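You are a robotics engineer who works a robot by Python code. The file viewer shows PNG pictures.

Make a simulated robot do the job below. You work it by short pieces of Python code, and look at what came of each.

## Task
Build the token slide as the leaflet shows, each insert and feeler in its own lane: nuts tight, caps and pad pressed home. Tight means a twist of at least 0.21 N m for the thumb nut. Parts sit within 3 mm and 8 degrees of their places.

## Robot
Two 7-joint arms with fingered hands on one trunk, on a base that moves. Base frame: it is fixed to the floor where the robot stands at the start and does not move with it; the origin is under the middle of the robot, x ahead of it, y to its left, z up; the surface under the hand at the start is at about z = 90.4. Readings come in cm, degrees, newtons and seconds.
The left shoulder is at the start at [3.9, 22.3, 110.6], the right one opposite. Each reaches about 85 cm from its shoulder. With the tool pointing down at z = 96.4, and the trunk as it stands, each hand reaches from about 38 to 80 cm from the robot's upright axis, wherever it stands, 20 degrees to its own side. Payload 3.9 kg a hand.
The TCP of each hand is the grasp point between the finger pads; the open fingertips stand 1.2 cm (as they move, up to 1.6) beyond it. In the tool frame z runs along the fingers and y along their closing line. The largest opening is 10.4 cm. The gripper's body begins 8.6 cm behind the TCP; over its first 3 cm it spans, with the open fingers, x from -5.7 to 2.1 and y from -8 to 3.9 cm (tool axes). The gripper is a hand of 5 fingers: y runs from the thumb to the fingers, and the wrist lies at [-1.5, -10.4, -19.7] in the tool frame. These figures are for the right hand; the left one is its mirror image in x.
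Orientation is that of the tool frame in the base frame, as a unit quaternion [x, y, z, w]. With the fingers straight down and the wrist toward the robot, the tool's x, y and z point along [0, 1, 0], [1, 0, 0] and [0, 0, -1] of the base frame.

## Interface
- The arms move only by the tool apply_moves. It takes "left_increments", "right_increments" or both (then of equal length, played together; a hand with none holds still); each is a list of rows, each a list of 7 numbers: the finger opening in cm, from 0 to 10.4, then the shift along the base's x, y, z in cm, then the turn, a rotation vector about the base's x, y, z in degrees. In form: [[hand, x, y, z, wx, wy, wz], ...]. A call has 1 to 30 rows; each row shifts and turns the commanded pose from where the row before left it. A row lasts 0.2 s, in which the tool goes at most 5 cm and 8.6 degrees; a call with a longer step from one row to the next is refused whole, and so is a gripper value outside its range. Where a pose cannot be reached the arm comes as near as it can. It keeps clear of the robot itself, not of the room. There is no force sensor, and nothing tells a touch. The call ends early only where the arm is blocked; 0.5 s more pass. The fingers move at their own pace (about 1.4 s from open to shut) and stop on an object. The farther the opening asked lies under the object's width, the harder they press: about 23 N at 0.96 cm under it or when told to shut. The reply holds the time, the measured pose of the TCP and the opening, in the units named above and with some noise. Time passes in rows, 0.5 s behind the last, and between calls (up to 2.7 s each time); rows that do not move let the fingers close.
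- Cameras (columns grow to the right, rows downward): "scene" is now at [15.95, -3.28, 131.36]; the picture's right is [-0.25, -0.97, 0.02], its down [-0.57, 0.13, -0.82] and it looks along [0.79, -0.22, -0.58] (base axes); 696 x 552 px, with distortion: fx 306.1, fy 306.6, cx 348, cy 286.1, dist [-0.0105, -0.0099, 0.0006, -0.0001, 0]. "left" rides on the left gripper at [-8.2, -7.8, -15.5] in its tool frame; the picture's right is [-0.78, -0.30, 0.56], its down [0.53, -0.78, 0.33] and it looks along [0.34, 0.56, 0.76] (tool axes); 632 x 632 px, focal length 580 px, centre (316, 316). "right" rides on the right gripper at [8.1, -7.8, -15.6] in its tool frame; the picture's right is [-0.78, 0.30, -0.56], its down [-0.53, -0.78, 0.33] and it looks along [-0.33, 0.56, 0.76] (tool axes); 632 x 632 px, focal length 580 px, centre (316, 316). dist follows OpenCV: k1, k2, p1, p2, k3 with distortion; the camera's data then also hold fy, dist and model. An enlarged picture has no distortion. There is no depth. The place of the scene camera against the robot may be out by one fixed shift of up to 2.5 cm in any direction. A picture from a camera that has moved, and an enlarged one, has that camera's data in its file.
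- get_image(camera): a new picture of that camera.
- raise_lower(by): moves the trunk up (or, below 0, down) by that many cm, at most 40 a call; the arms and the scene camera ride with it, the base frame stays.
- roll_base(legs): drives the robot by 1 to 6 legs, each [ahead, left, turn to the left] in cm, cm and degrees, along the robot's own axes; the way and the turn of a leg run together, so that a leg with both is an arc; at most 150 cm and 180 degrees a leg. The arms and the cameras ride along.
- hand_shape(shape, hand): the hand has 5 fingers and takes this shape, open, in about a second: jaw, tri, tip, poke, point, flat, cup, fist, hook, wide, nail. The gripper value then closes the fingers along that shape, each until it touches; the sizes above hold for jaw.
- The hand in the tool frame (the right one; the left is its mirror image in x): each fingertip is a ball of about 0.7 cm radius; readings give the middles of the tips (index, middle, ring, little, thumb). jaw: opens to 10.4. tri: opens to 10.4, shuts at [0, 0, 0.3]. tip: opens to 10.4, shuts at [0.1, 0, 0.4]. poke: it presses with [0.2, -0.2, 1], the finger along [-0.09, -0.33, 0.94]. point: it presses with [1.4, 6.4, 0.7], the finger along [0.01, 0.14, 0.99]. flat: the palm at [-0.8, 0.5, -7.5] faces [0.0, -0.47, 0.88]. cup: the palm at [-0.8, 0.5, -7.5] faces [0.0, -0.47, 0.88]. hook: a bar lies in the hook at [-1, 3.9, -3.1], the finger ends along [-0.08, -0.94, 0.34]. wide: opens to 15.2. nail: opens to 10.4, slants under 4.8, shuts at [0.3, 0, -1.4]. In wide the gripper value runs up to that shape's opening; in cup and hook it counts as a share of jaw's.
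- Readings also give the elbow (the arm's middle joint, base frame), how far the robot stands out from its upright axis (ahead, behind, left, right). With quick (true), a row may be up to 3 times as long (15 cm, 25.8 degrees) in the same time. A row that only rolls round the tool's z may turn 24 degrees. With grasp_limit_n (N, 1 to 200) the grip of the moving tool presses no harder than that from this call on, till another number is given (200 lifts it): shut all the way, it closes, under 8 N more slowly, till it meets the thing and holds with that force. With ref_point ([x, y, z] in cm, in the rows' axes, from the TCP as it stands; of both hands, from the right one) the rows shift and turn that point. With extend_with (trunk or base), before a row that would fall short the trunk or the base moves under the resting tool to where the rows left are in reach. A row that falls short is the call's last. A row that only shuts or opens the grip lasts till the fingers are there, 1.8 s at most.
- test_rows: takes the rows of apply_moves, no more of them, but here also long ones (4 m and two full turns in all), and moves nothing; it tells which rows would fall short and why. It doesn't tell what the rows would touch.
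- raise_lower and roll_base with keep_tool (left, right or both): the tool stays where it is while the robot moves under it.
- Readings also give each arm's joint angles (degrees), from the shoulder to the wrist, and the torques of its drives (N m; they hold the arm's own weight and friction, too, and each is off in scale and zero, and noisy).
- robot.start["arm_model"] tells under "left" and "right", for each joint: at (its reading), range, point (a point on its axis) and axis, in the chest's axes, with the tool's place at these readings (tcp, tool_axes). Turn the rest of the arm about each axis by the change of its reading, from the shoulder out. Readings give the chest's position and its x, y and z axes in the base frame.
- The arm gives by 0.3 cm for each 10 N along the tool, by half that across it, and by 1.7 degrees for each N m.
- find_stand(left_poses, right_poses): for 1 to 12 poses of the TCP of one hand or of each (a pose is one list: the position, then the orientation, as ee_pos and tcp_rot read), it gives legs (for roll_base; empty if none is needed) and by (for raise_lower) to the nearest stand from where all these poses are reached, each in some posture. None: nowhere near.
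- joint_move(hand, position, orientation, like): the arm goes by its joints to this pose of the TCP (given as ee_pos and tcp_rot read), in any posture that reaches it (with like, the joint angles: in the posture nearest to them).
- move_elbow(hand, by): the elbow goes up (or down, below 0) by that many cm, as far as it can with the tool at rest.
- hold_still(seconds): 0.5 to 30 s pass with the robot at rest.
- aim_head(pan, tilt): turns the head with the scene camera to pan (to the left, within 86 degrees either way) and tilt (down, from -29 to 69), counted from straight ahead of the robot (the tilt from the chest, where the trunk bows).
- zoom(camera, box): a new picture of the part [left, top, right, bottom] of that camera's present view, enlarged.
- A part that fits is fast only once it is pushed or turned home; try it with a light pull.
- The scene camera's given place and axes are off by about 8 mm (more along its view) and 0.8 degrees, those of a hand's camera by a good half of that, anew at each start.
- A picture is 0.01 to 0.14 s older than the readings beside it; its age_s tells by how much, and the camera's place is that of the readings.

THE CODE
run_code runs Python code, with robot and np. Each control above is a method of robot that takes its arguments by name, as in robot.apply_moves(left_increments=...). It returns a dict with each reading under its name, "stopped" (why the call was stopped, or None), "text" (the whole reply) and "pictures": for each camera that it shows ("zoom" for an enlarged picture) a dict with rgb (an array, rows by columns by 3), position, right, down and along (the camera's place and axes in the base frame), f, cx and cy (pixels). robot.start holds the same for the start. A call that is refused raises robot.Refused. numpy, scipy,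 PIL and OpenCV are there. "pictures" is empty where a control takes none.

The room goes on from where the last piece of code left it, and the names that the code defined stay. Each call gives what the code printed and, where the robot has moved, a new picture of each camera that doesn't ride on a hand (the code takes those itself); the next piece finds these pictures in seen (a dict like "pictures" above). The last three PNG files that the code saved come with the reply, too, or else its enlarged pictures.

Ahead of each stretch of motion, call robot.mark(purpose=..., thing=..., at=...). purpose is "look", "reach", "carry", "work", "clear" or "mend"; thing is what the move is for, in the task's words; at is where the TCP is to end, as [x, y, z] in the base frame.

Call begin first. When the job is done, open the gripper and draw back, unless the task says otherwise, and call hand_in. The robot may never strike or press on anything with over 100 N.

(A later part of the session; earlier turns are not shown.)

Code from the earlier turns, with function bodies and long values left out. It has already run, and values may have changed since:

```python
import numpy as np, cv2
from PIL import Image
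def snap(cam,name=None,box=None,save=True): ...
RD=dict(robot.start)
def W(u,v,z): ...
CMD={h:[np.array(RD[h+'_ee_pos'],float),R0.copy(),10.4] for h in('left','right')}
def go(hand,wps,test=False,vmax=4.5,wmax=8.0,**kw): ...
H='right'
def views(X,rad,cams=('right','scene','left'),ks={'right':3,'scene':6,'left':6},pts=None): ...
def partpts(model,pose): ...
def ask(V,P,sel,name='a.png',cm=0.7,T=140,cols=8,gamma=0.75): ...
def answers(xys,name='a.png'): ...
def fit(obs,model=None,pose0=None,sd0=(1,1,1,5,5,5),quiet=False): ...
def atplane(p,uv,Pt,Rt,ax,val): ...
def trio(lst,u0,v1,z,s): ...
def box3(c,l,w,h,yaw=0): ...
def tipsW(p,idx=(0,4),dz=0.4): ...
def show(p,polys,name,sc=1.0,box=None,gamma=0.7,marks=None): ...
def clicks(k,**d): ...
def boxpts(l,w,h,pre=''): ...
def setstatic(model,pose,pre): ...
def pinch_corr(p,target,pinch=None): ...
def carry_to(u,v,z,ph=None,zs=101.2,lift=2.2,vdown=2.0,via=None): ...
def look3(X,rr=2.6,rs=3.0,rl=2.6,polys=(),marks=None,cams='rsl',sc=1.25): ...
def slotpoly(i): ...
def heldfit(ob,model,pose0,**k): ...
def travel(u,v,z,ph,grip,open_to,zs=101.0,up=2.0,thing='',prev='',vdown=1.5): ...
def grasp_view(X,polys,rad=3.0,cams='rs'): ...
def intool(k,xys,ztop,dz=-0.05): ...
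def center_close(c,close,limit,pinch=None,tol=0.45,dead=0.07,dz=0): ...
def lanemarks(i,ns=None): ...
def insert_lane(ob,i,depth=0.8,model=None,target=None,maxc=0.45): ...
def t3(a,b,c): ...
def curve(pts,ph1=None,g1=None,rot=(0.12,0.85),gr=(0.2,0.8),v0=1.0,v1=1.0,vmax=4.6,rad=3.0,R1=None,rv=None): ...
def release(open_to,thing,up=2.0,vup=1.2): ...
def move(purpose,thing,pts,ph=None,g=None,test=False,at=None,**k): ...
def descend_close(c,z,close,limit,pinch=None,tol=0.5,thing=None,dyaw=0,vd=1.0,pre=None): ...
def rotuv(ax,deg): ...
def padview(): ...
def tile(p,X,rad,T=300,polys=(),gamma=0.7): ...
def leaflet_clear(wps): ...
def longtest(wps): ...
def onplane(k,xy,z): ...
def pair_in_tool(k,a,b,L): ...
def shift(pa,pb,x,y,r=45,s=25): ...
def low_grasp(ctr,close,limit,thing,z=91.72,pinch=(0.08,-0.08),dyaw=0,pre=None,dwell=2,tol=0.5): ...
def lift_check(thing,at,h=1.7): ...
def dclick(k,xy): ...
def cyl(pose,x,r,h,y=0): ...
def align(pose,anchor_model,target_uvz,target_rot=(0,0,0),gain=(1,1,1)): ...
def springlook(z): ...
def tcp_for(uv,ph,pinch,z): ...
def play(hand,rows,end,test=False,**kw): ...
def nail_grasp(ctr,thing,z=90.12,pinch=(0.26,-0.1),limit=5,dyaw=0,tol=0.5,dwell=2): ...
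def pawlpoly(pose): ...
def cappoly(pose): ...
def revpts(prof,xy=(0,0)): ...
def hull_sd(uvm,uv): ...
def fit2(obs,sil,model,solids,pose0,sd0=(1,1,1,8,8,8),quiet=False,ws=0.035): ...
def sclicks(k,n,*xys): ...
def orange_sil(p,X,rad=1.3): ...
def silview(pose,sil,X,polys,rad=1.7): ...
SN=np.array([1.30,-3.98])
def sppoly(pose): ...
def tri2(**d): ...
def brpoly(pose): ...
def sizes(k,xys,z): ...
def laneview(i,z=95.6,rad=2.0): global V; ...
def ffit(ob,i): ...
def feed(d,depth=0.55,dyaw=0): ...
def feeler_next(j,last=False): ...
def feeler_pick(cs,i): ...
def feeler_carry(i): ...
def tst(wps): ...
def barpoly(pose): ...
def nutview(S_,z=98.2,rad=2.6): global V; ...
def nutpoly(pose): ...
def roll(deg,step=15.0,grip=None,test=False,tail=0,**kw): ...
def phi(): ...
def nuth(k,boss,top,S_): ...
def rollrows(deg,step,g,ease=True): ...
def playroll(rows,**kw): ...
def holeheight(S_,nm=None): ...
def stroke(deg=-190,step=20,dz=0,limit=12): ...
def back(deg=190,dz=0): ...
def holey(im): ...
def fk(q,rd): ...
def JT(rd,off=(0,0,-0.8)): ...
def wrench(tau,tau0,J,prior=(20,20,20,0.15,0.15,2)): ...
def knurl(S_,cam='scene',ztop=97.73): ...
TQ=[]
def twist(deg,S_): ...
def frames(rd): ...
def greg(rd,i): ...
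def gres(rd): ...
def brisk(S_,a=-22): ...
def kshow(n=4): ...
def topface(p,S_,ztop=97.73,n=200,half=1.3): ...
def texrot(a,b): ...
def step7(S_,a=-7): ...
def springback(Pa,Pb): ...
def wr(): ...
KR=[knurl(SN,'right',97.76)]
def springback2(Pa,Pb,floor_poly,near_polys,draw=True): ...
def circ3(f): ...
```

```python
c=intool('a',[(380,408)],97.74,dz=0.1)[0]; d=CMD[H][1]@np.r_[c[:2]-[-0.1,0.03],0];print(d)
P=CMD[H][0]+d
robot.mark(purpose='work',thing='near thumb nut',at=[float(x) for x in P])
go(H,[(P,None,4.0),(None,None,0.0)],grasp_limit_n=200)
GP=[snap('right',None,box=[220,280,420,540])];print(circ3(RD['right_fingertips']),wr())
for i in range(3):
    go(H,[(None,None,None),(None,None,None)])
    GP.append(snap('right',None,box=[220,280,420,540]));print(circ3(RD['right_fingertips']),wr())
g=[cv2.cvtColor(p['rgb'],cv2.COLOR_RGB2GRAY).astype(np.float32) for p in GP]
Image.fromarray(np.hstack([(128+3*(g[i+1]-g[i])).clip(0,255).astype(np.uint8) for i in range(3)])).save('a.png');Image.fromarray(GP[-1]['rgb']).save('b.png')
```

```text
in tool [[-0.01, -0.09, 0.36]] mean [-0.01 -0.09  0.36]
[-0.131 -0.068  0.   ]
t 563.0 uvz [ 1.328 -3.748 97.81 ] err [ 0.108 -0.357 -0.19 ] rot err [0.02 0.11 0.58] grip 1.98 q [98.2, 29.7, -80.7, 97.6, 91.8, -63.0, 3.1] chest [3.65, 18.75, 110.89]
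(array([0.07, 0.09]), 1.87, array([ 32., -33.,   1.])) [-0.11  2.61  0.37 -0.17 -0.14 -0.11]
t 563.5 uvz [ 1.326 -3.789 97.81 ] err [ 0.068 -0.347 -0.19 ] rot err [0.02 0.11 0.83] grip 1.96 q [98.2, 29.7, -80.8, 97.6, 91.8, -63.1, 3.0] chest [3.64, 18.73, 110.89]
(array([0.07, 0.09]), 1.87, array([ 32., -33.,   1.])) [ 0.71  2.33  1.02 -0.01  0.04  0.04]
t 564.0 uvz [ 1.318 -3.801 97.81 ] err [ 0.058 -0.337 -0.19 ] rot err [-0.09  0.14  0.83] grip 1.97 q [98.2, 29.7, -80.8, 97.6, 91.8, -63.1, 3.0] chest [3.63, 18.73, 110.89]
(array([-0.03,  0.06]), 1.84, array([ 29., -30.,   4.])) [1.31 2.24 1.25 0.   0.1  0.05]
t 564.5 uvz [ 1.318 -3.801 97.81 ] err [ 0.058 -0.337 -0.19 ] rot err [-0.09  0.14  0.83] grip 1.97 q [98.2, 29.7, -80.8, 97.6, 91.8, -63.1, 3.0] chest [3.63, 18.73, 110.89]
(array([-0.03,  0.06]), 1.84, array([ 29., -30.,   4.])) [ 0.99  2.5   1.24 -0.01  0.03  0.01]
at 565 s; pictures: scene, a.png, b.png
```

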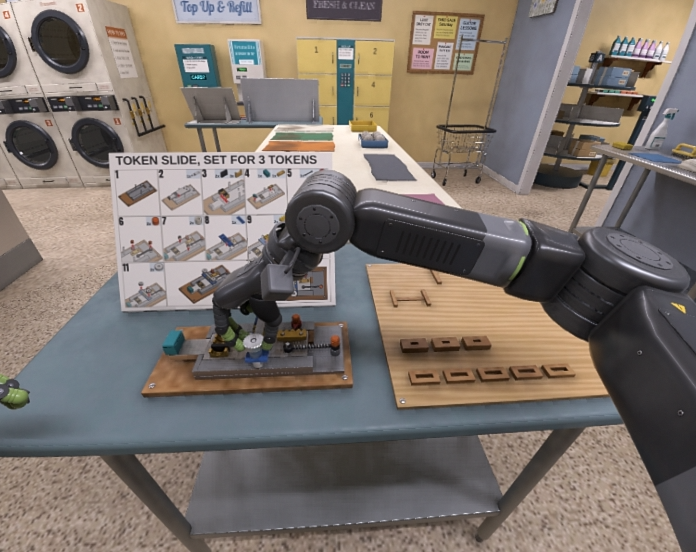

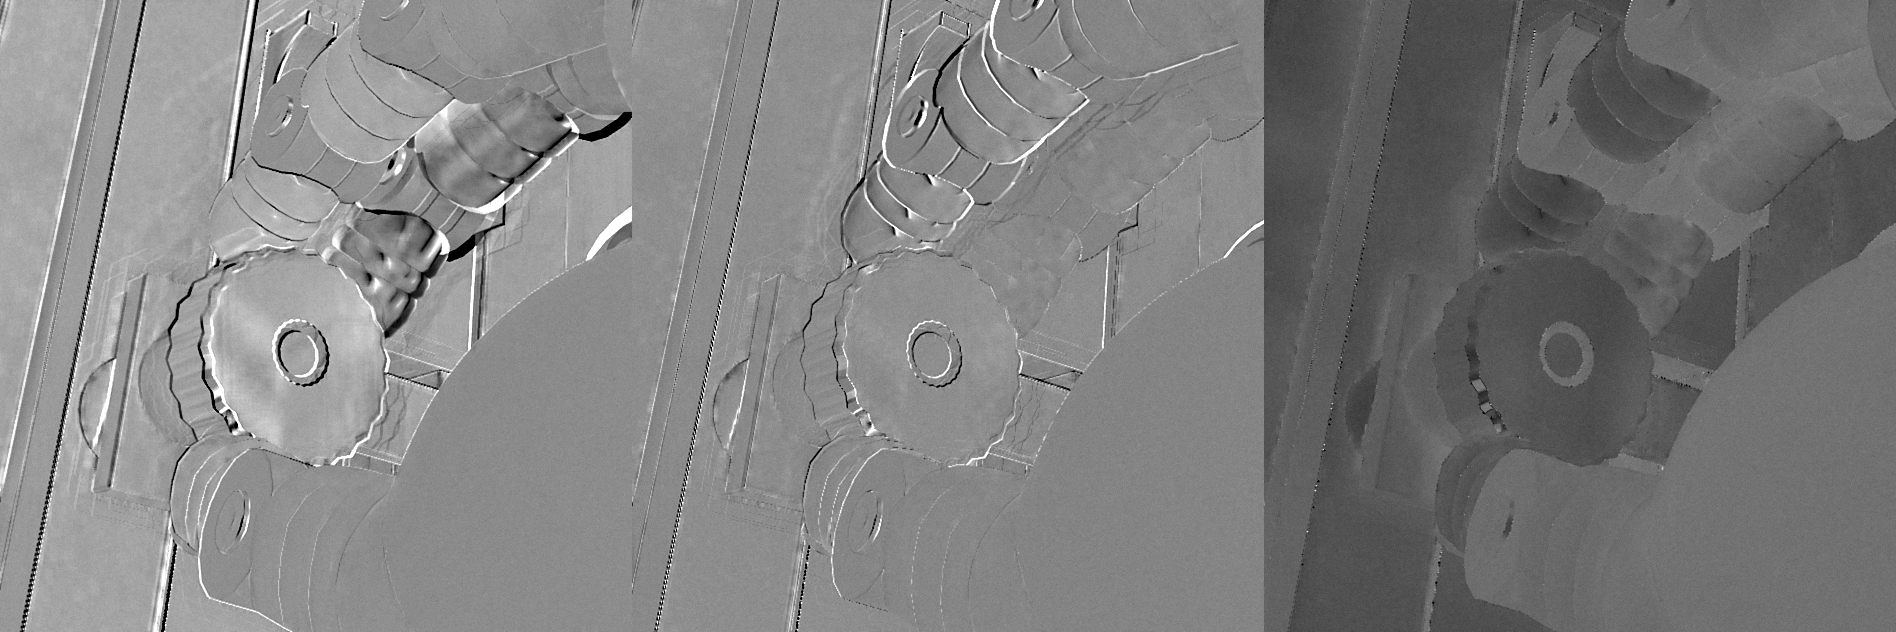

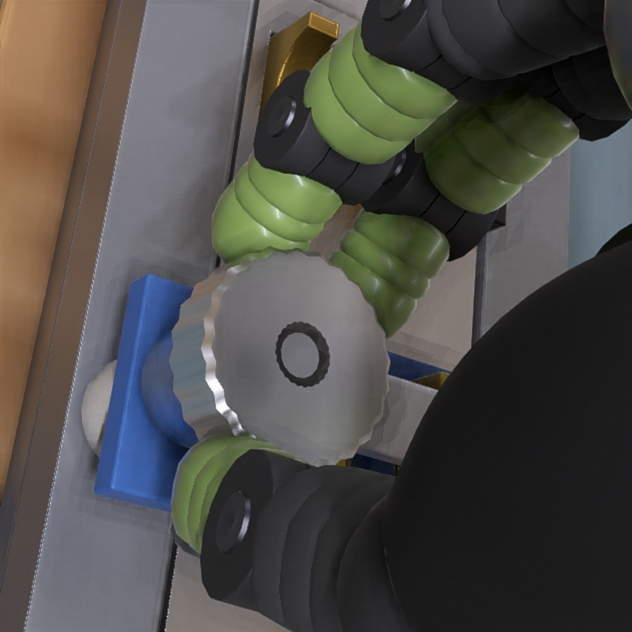

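```python
KR.append(knurl(SN,'right'))
step7(SN,-11);print(circ3(RD['right_fingertips']));kshow(2)
```

```text
t 565.2 uvz [ 1.433 -4.074 97.79 ] err [-0.232 -0.397 -0.21 ] rot err [0.03 0.47 0.54] grip 1.91 q [101.2, 30.1, -84.0, 101.6, 84.8, -62.4, 19.8] chest [3.58, 18.85, 110.86]
65 [ 0.95  1.32  1.23 -0.73 -0.66  0.5   0.11] [0.95, -0.94, -0.35] [ 1.86 -0.18  1.92  0.21 -0.25 -0.23]
(array([-0.17,  0.1 ]), 1.88, array([ 37., -24.,  -5.]))
at 565 s; pictures: scene, d.png
```

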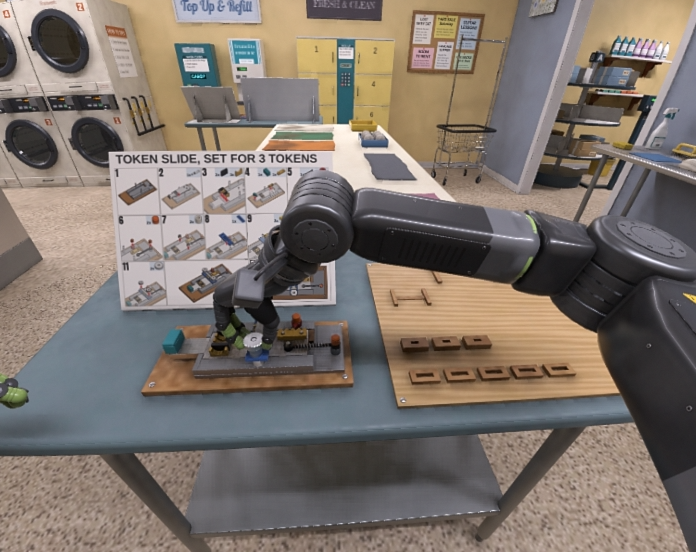

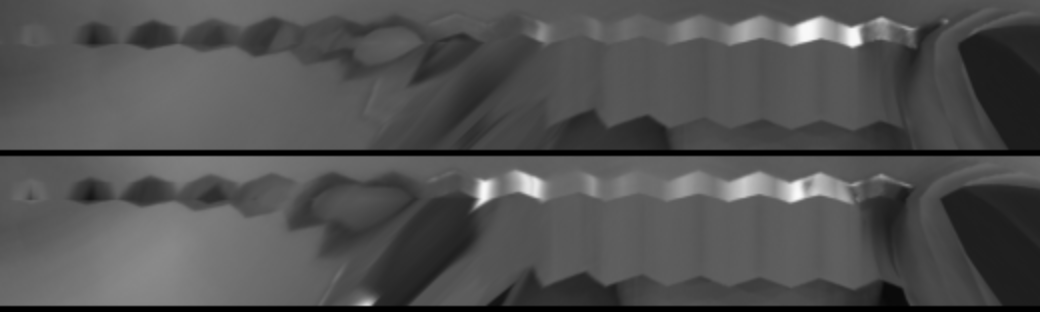

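```python
step7(SN,-10);print(circ3(RD['right_fingertips']));kshow(3)
```

```text
t 566.0 uvz [ 1.396 -4.091 97.79 ] err [-0.242 -0.357 -0.21 ] rot err [-0.06  0.15  0.78] grip 1.91 q [102.6, 29.5, -85.5, 104.4, 78.1, -64.5, 34.3] chest [3.59, 18.84, 110.86]
55 [ 1.62  0.53  0.97 -1.14 -0.92  0.28  0.24] [1.03, -0.95, -0.5] [ 2.65  1.23  1.76 -0.13 -0.27 -0.49]
(array([-0.17,  0.07]), 1.91, array([ 39., -24., -10.]))
at 566 s; pictures: scene, d.png
```

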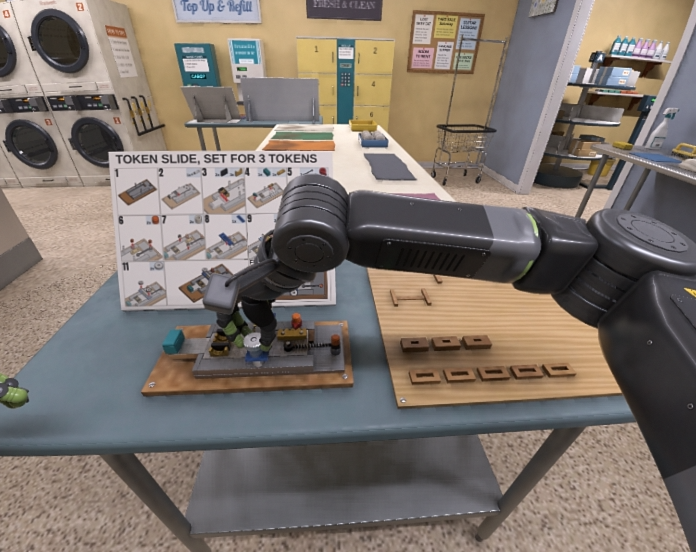

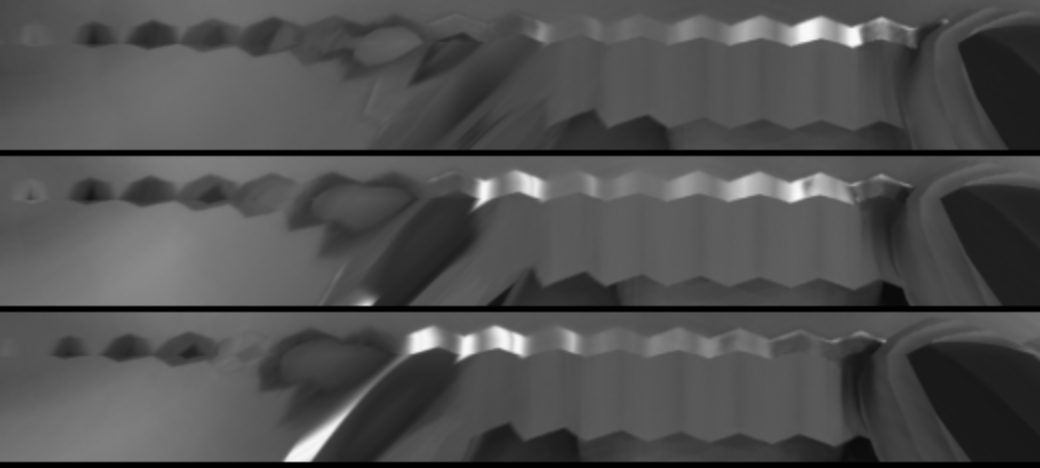

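```python
step7(SN,-8);print(circ3(RD['right_fingertips']));kshow(3);LP3=snap('right','rLoad3',save=False)
```

```text
t 566.6 uvz [ 1.408 -4.048 97.78 ] err [-0.202 -0.377 -0.22 ] rot err [0.05 0.1  1.09] grip 1.93 q [103.5, 28.6, -86.3, 106.1, 73.3, -67.5, 45.0] chest [3.58, 18.86, 110.86]
47 [ 1.72  0.33  0.9  -1.13 -0.97  0.11  0.23] [1.03, -0.95, -0.32] [ 2.56  1.29  1.83 -0.21 -0.28 -0.51]
(array([-0.17,  0.05]), 1.93, array([ 39., -24.,  -4.]))
at 567 s; pictures: scene, d.png
```

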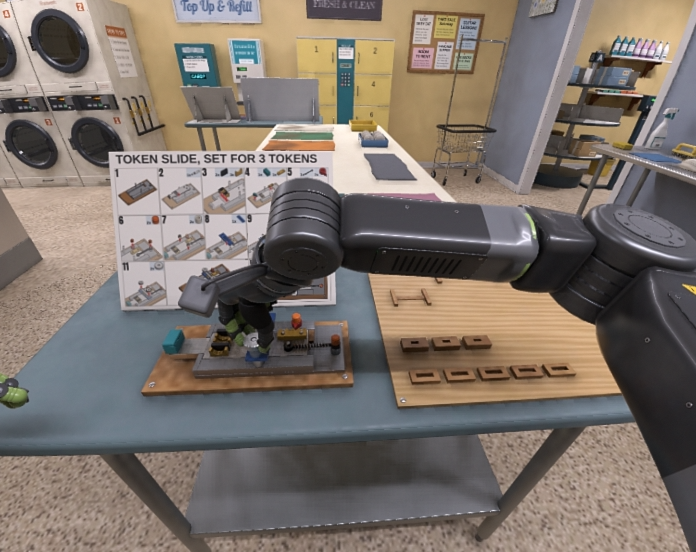

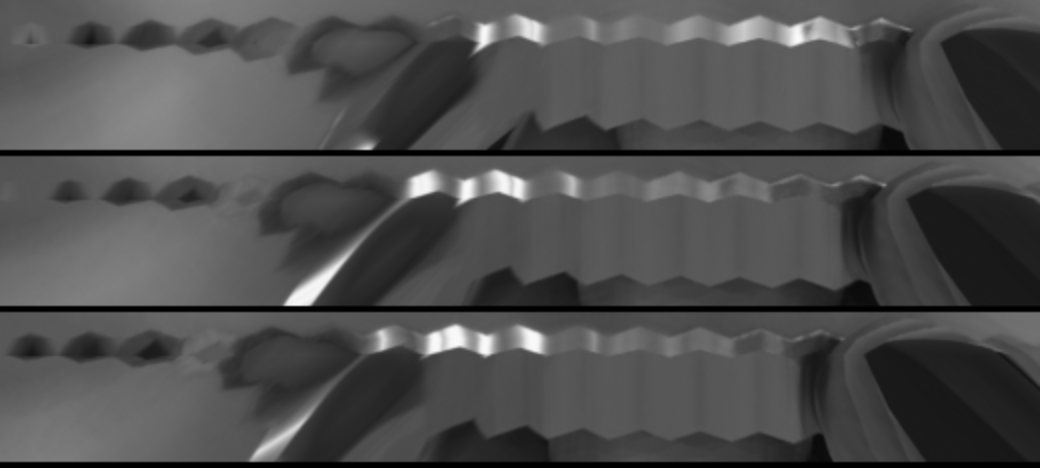

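```python
step7(SN,-12);print(circ3(RD['right_fingertips']));kshow(3);LP3=snap('right','rLoad3',save=False)
```

```text
t 567.3 uvz [ 1.212 -3.934 97.81 ] err [-0.052 -0.207 -0.19 ] rot err [0.22 0.13 0.97] grip 1.93 q [104.8, 26.5, -88.2, 107.5, 68.1, -72.9, 60.5] chest [3.54, 18.87, 111.09]
35 [ 1.43  1.45  0.74 -1.29 -0.55 -0.66  0.15] [0.88, -0.96, -0.24] [ 1.11 -2.43  3.27 -0.13  0.06 -0.37]
(array([-0.17,  0.03]), 1.94, array([ 33., -24.,  -2.]))
at 567 s; pictures: scene, d.png
```

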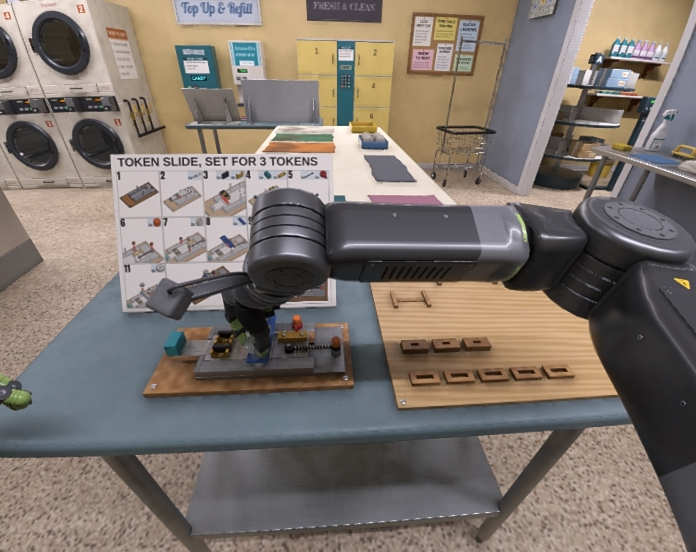

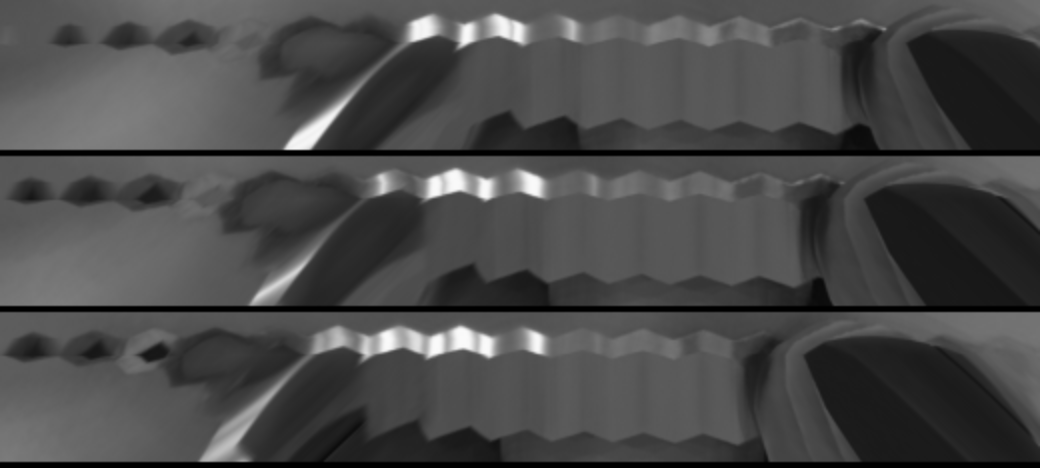

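```python
print(RD["right joints allow a turn about the tool's z of"])
step7(SN,-12);print(circ3(RD['right_fingertips']));kshow(3);LP3=snap('right','rLoad3',save=False)
```

```text
[150.0, -160.0]
t 568.1 uvz [ 0.755 -3.575 97.79 ] err [ 0.388  0.173 -0.21 ] rot err [ 0.36 -0.29  0.82] grip 1.77 q [105.7, 23.2, -89.0, 107.4, 64.4, -80.1, 74.5] chest [3.73, 19.1, 111.07]
23 [ 0.76  3.45 -0.53  0.76  0.7  -2.   -0.29] [0.64, -0.99, 1.42] [ -6.4  -10.27   3.8    0.16  -0.02  -0.04]
(array([-0.42, -0.88]), 2.38, array([ 26., -14.,  51.]))
at 568 s; pictures: scene, d.png
```

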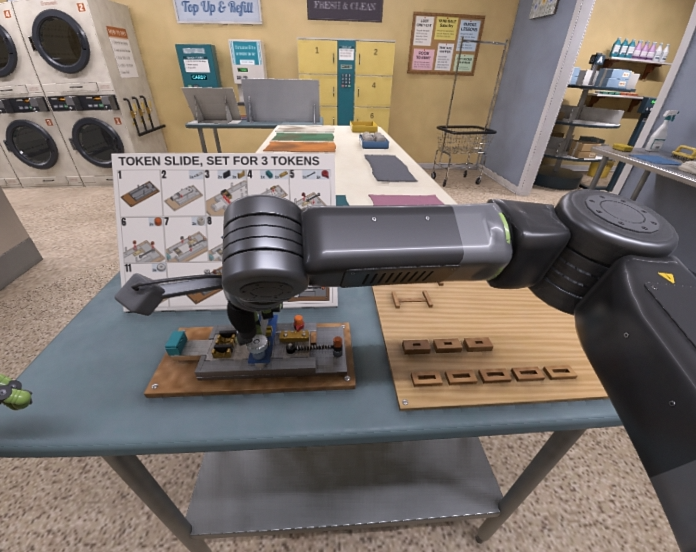

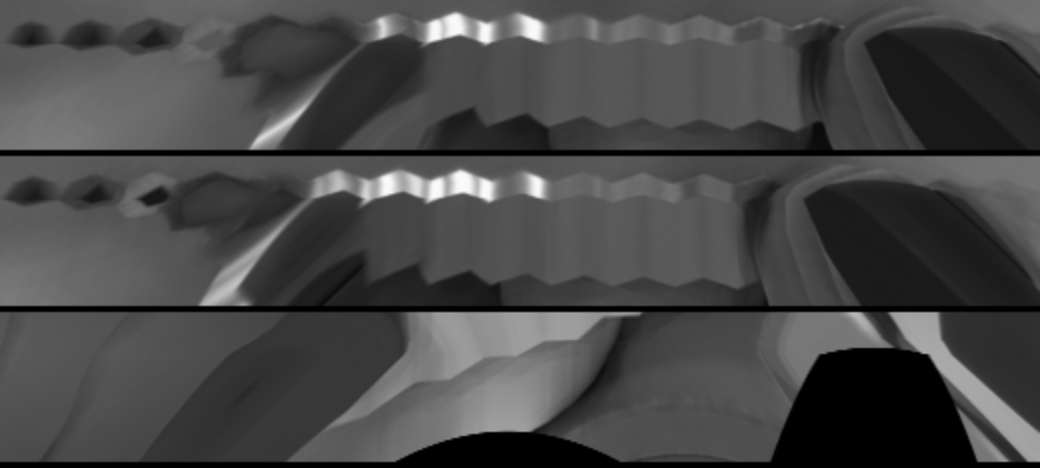

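```python
robot.mark(purpose='mend',thing='near thumb nut',at=[float(x) for x in CMD[H][0]])
PRE=look3(W(*SN,97.3),rr=3.5,rs=3.5,rl=3.5)
go(H,[(None,None,4.3)])
KR.append(knurl(SN,'right'));kshow(3);print(wr(),RD['right_fingertips'])
nutview(SN,97.73,2.6)
```

```text
t 569.5 uvz [ 1.443 -3.654 97.88 ] err [ 0.178 -0.487 -0.12 ] rot err [ 0.19 -0.31  0.73] grip 4.41 q [105.8, 23.4, -89.1, 107.6, 64.7, -80.6, 74.4] chest [3.62, 18.79, 111.09]
[-0.35 -0.48 -0.32  0.16 -0.08  0.1 ] [[0.96, 2.84, 0.42], [-0.9, 2.86, 0.43], [-2.5, -0.71, -5.54], [-3.56, -0.78, -6.26], [-0.08, -3.0, 0.32]]
at 570 s; pictures: scene, a.png, b.png, c.png
```

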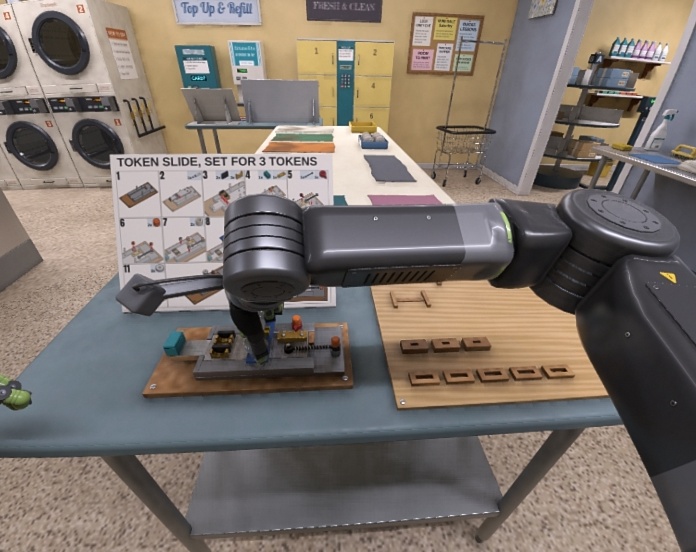

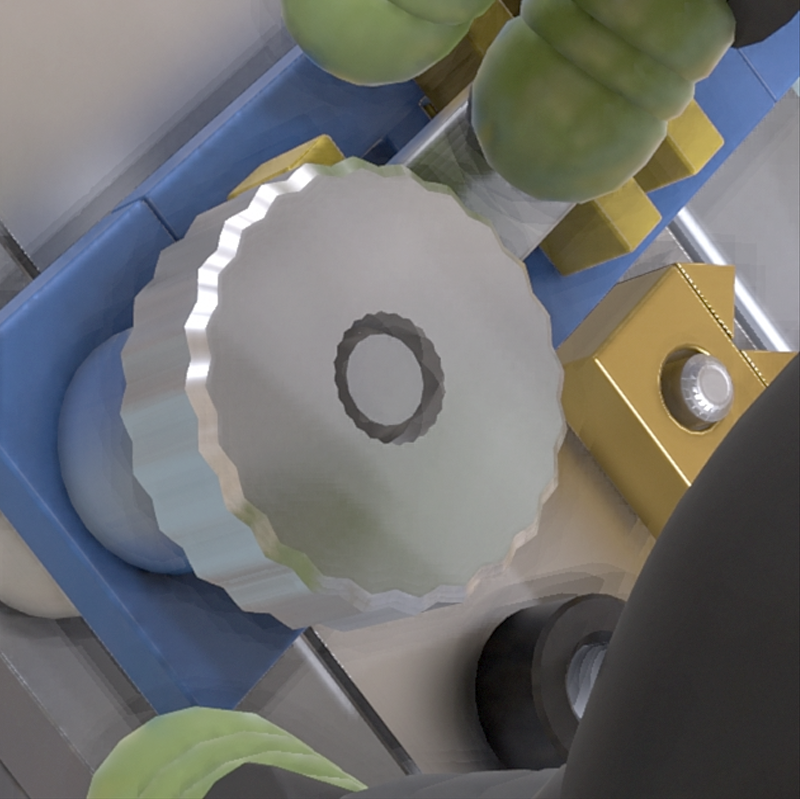

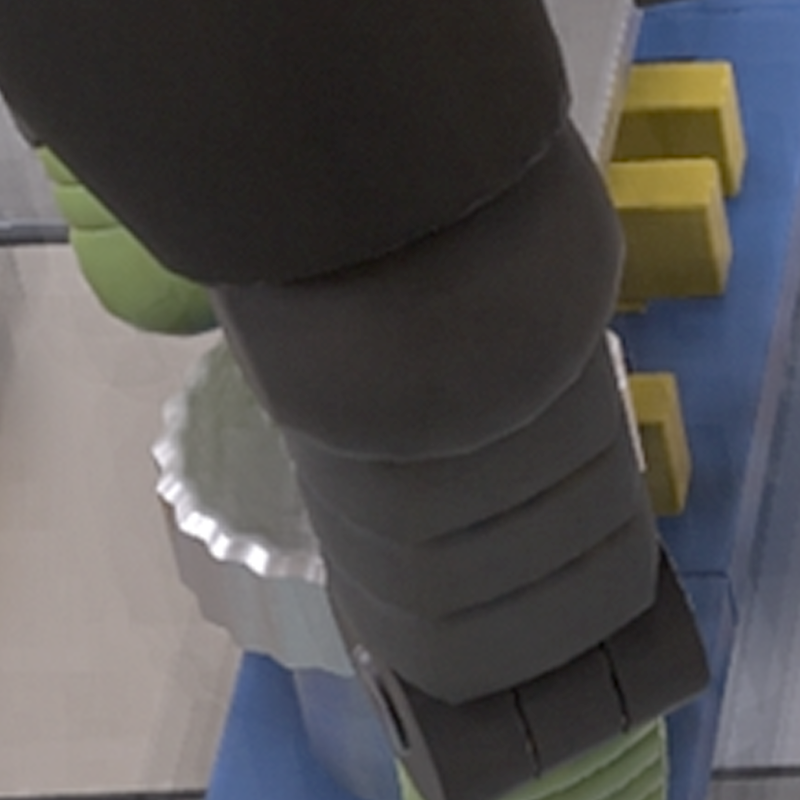

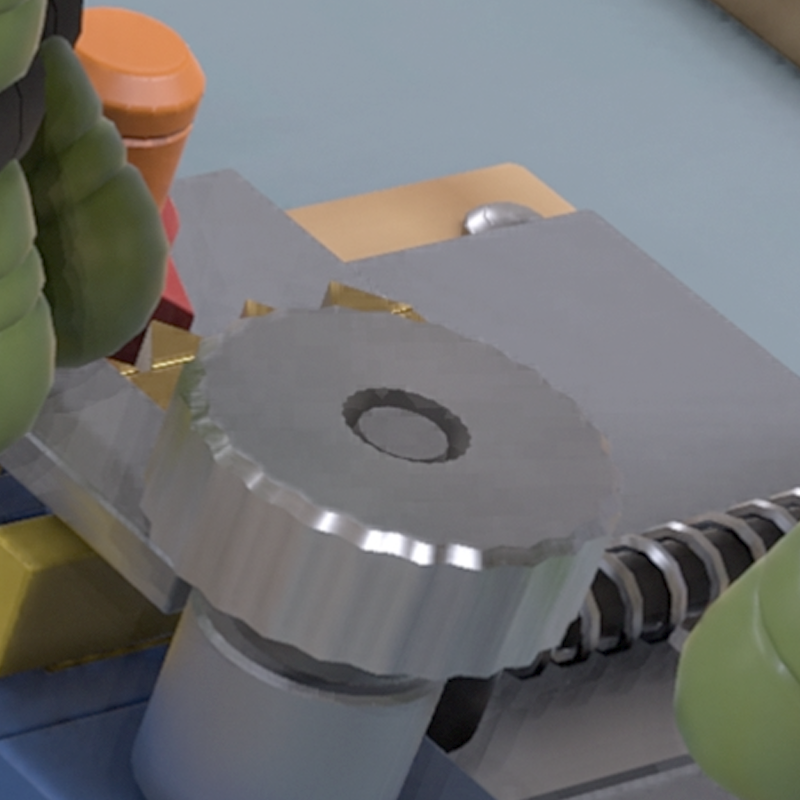

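```python
im=np.vstack([np.vstack([k[:,:],np.zeros((3,720))]) for k in (KR[-4],KR[-3],KR[-1])])
Image.fromarray(cv2.resize(im.clip(0,255).astype(np.uint8),None,fx=2,fy=2)).save('d.png')
Image.fromarray(np.hstack([cv2.resize(PRE[c]['rgb'],(600,600)) for c in('right','scene','left')])).save('a.png')
```

```text
at 570 s; pictures: d.png, a.png
```

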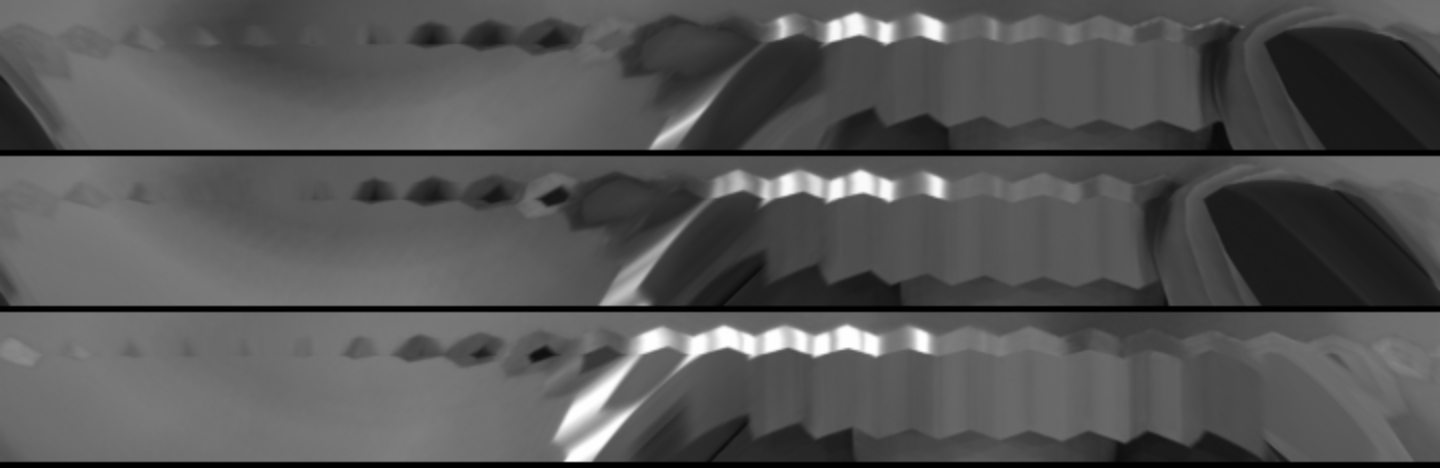

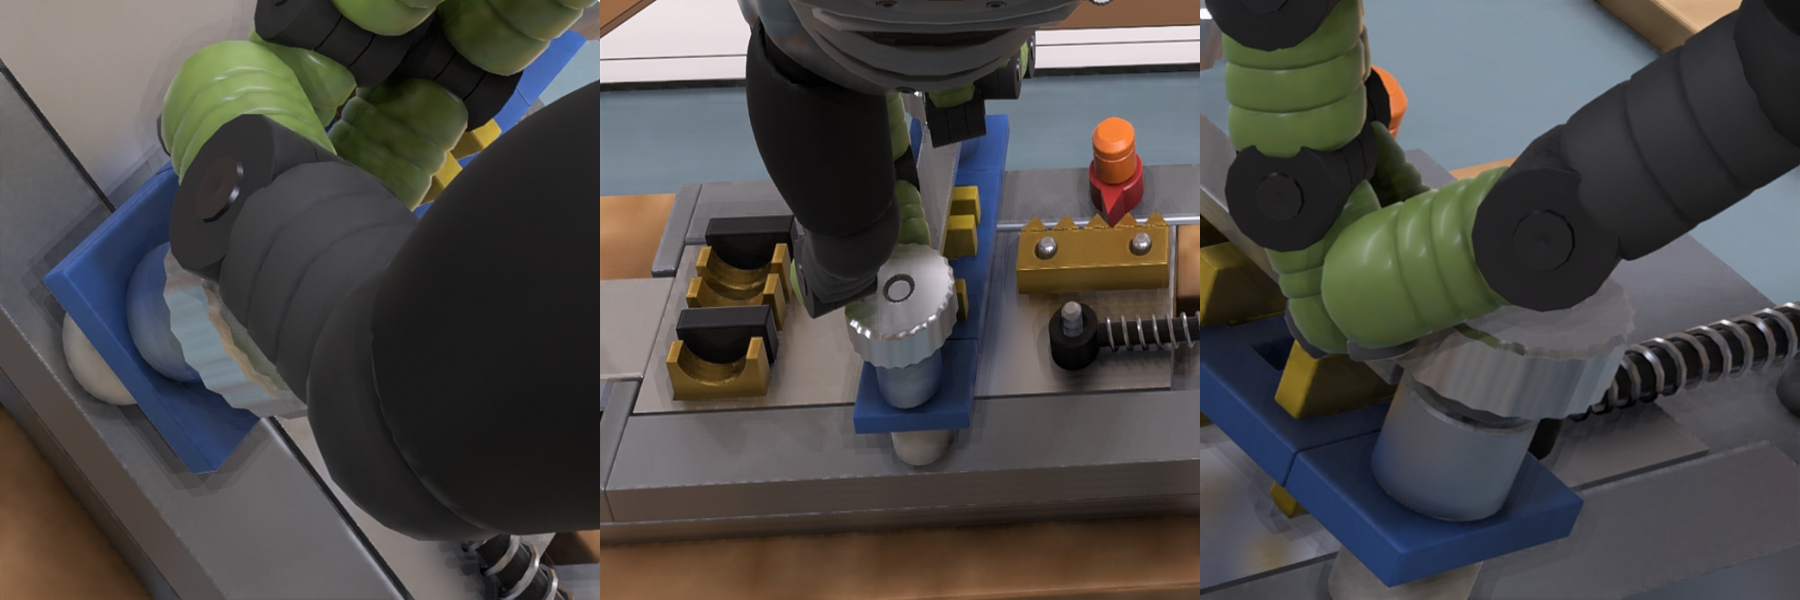

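```python
robot.mark(purpose='mend',thing='near thumb nut',at=[float(x) for x in CMD[H][0]])
playroll(rollrows(50,23.5,4.0))
nutview(SN,97.73,2.6)
def tw(rd):
    a=wrench(gres(rd),np.zeros(7),JT(rd),prior=(20,20,20,0.3,0.3,2))[0][5];b=wrench(gres(rd),np.zeros(7),JT(rd),prior=(20,20,20,0.02,0.02,2))
    return a,b[0][5],b[1][5]
print([(round(ph),)+tuple(float(x) for x in tw(rd)) for ph,_,rd in TQ])
```

```text
t 570.6 uvz [ 1.384 -3.615 97.83 ] err [ 0.228 -0.437 -0.17 ] rot err [0.25 0.06 0.63] grip 4.02 q [99.2, 30.0, -82.5, 98.7, 90.1, -61.8, 7.5] chest [3.66, 18.78, 111.12]
[(84, -0.28, -0.17, 0.06), (78, -0.2, -0.14, 0.06), (56, -0.21, -0.23, 0.06), (34, -0.35, -0.31, 0.06), (27, -0.39, -0.31, 0.06), (20, -0.41, -0.37, 0.06), (93, -0.17, -0.12, 0.06), (71, -0.18, -0.1, 0.06), (64, -0.36, -0.24, 0.06), (54, -0.32, -0.21, 0.06), (44, -0.46, -0.27, 0.06), (103, -0.3, -0.17, 0.06), (96, -0.14, -0.13, 0.06), (84, 0.05, -0.08, 0.06), (76, -0.18, -0.15, 0.06), (65, -0.23, -0.16, 0.06), (55, -0.49, -0.31, 0.06), (47, -0.51, -0.3, 0.06), (35, -0.37, -0.33, 0.06), (23, -0.04, -0.11, 0.06)]
at 571 s; pictures: scene, a.png, b.png, c.png
```

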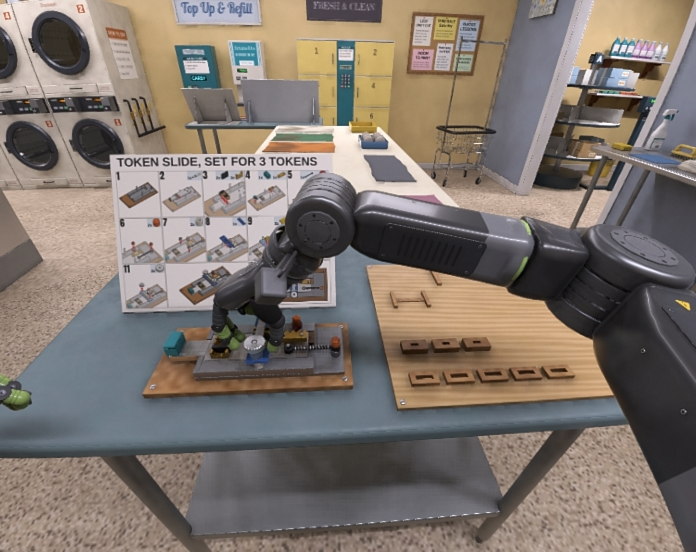

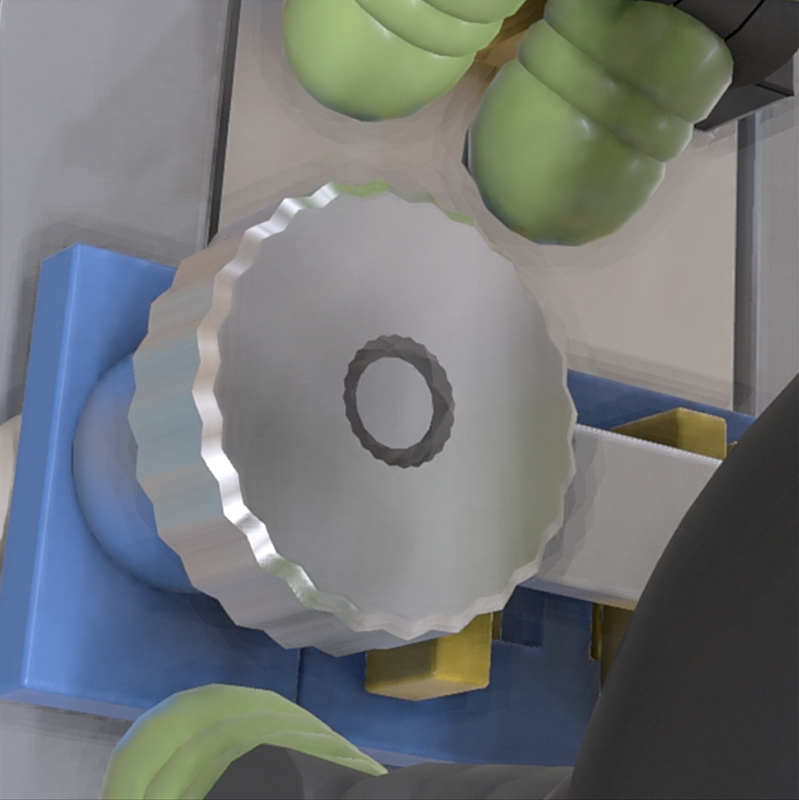

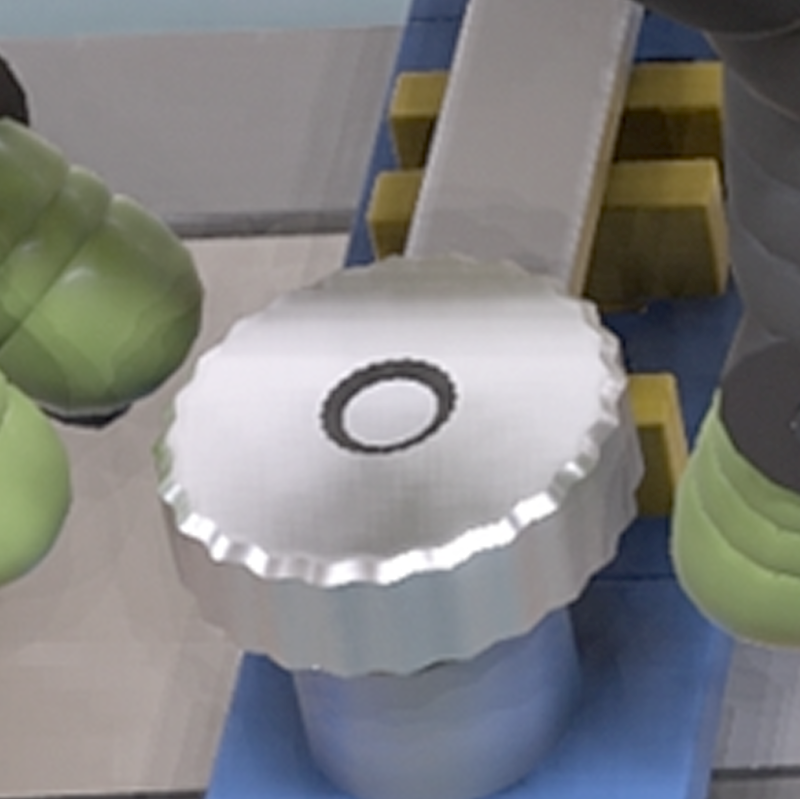

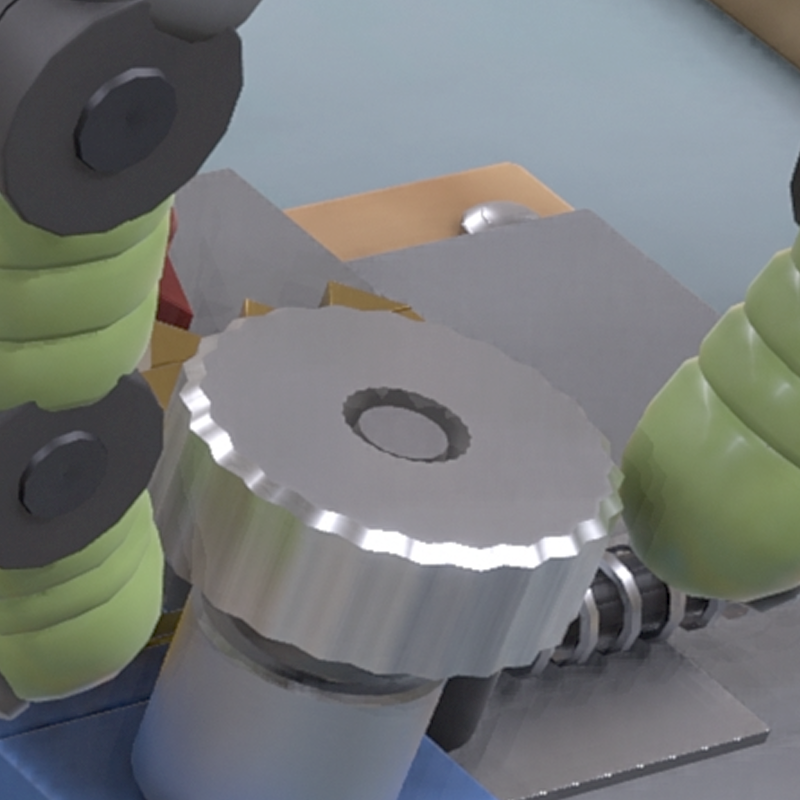

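```python
c=intool('a',[(399,401)],97.74,dz=0.1)[0]; d=CMD[H][1]@np.r_[c[:2]-[-0.05,0.0],0];print(d)
P=CMD[H][0]+d
robot.mark(purpose='work',thing='near thumb nut',at=[float(x) for x in P])
go(H,[(P,None,4.0),(None,None,0.0)]+[(None,None,None)]*6,grasp_limit_n=200)
print(circ3(RD['right_fingertips']),wr(),tw(RD));KR.append(knurl(SN,'right'))
step7(SN,-13);print(circ3(RD['right_fingertips']),tw(RD));kshow(2)
```

```text
in tool [[0.04, 0.01, 0.36]] mean [0.04 0.01 0.36]
[-0.079  0.05   0.   ]
t 573.2 uvz [ 1.312 -3.822 97.81 ] err [ 0.117 -0.377 -0.19 ] rot err [0.19 0.31 0.52] grip 2.07 q [99.2, 30.1, -82.5, 99.1, 89.9, -61.8, 8.1] chest [3.63, 18.75, 111.12]
(array([-0.21, -0.02]), 1.95, array([ 35., -25.,   7.])) [ 0.13  0.5   0.66  0.06 -0.05  0.  ] (np.float64(0.0), np.float64(0.02), np.float64(0.06))
t 574.0 uvz [ 1.229 -4.124 97.8  ] err [-0.163 -0.237 -0.2  ] rot err [0.15 0.07 0.57] grip 1.97 q [101.2, 30.0, -84.8, 103.5, 80.4, -62.9, 27.7] chest [3.58, 18.8, 111.12]
60 [ 0.23  0.58  0.19 -1.1  -0.38 -0.16  0.08] [0.79, -0.81, -0.51] [ 2.03 -0.56  0.62 -0.09  0.13 -0.15]
(array([-0.35, -0.02]), 1.91, array([ 37., -14.,  -5.])) (np.float64(-0.15), np.float64(-0.19), np.float64(0.06))
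at 574 s; pictures: scene, d.png
```

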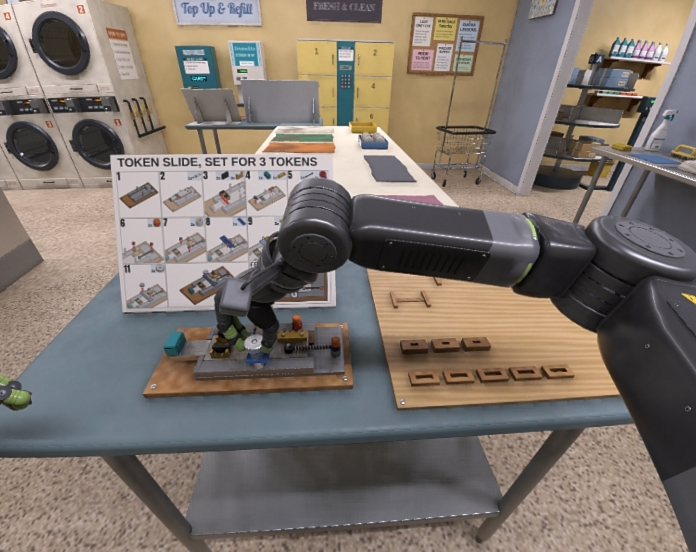

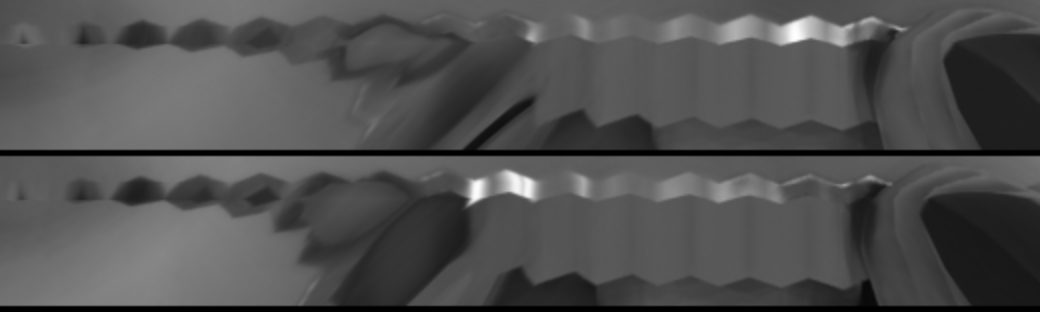

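```python
step7(SN,-9);print(circ3(RD['right_fingertips']),tw(RD));kshow(3);LP3=snap('right','rLoad3',save=False)
```

```text
t 574.7 uvz [ 1.062 -4.207 97.58 ] err [-0.213 -0.057 -0.42 ] rot err [0.35 0.21 0.88] grip 1.96 q [103.6, 29.2, -87.1, 105.6, 75.6, -64.7, 40.5] chest [3.57, 18.8, 111.04]
51 [ 0.22  2.77 -0.46 -1.68 -1.09 -0.66  0.04] [0.92, -0.71, 0.11] [ 3.28 -3.26 -0.5   0.09 -0.23 -0.35]
(array([-0.63,  0.05]), 1.92, array([54., -2., 23.])) (np.float64(-0.35), np.float64(-0.27), np.float64(0.06))
at 575 s; pictures: scene, d.png
```

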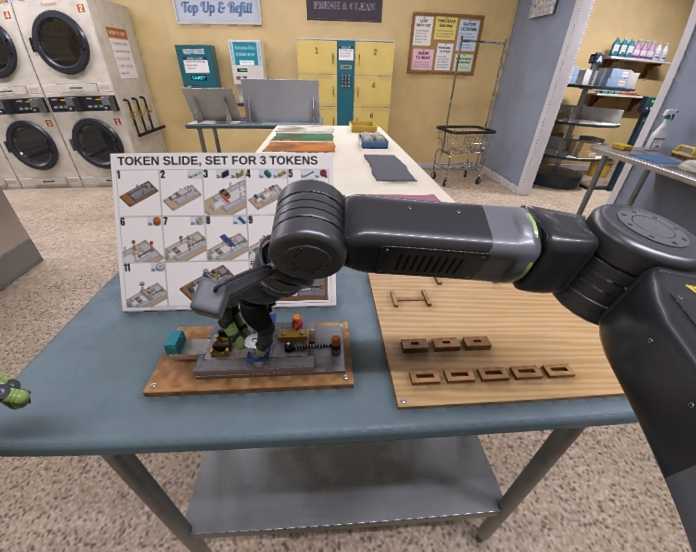

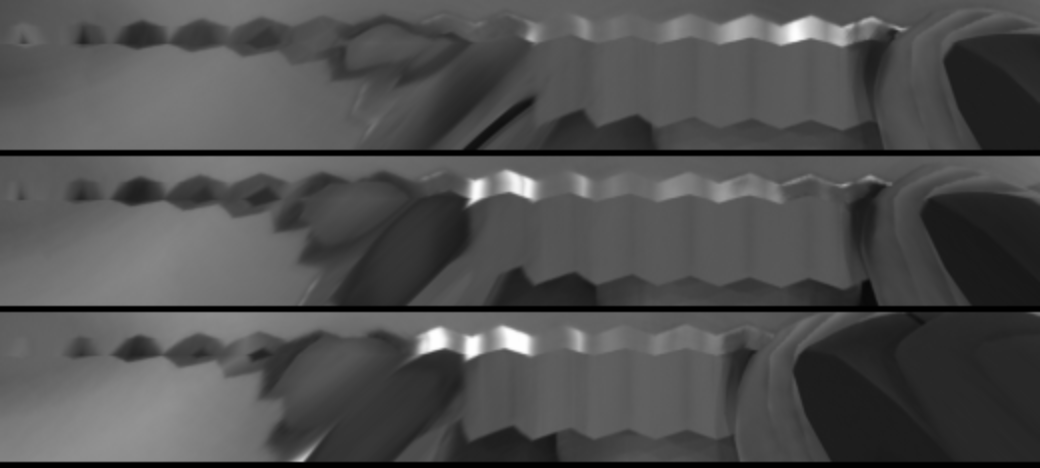

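```python
robot.mark(purpose='clear',thing='near thumb nut',at=[float(x) for x in CMD[H][0]])
go(H,[(None,None,4.3)])
UP3=snap('right','rUnl3',save=False);springback(LP3,UP3);print(wr(),tw(RD),RD['right_fingertips'])
KR.append(knurl(SN,'right'));kshow(4)
Image.fromarray(np.hstack([LP3['rgb'],UP3['rgb']])).save('a.png')
```

```text
t 576.4 uvz [ 1.237 -3.959 97.79 ] err [-0.003 -0.277 -0.21 ] rot err [0.3  0.11 0.27] grip 4.32 q [103.7, 29.2, -87.1, 105.4, 75.5, -65.0, 40.8] chest [3.56, 18.75, 110.91]
n 193 shift [ 0.233 -0.234  0.007] turn [-0.139  0.03  -0.517] res 0.046
[-0.59  0.45  0.06 -0.06 -0.09 -0.04] (np.float64(-0.04), np.float64(0.03), np.float64(0.06)) [[0.82, 2.81, 0.47], [-0.79, 2.86, 0.35], [-2.5, -0.8, -5.56], [-3.63, -0.8, -6.31], [-0.03, -2.89, 0.27]]
at 576 s; pictures: scene, d.png, a.png
```

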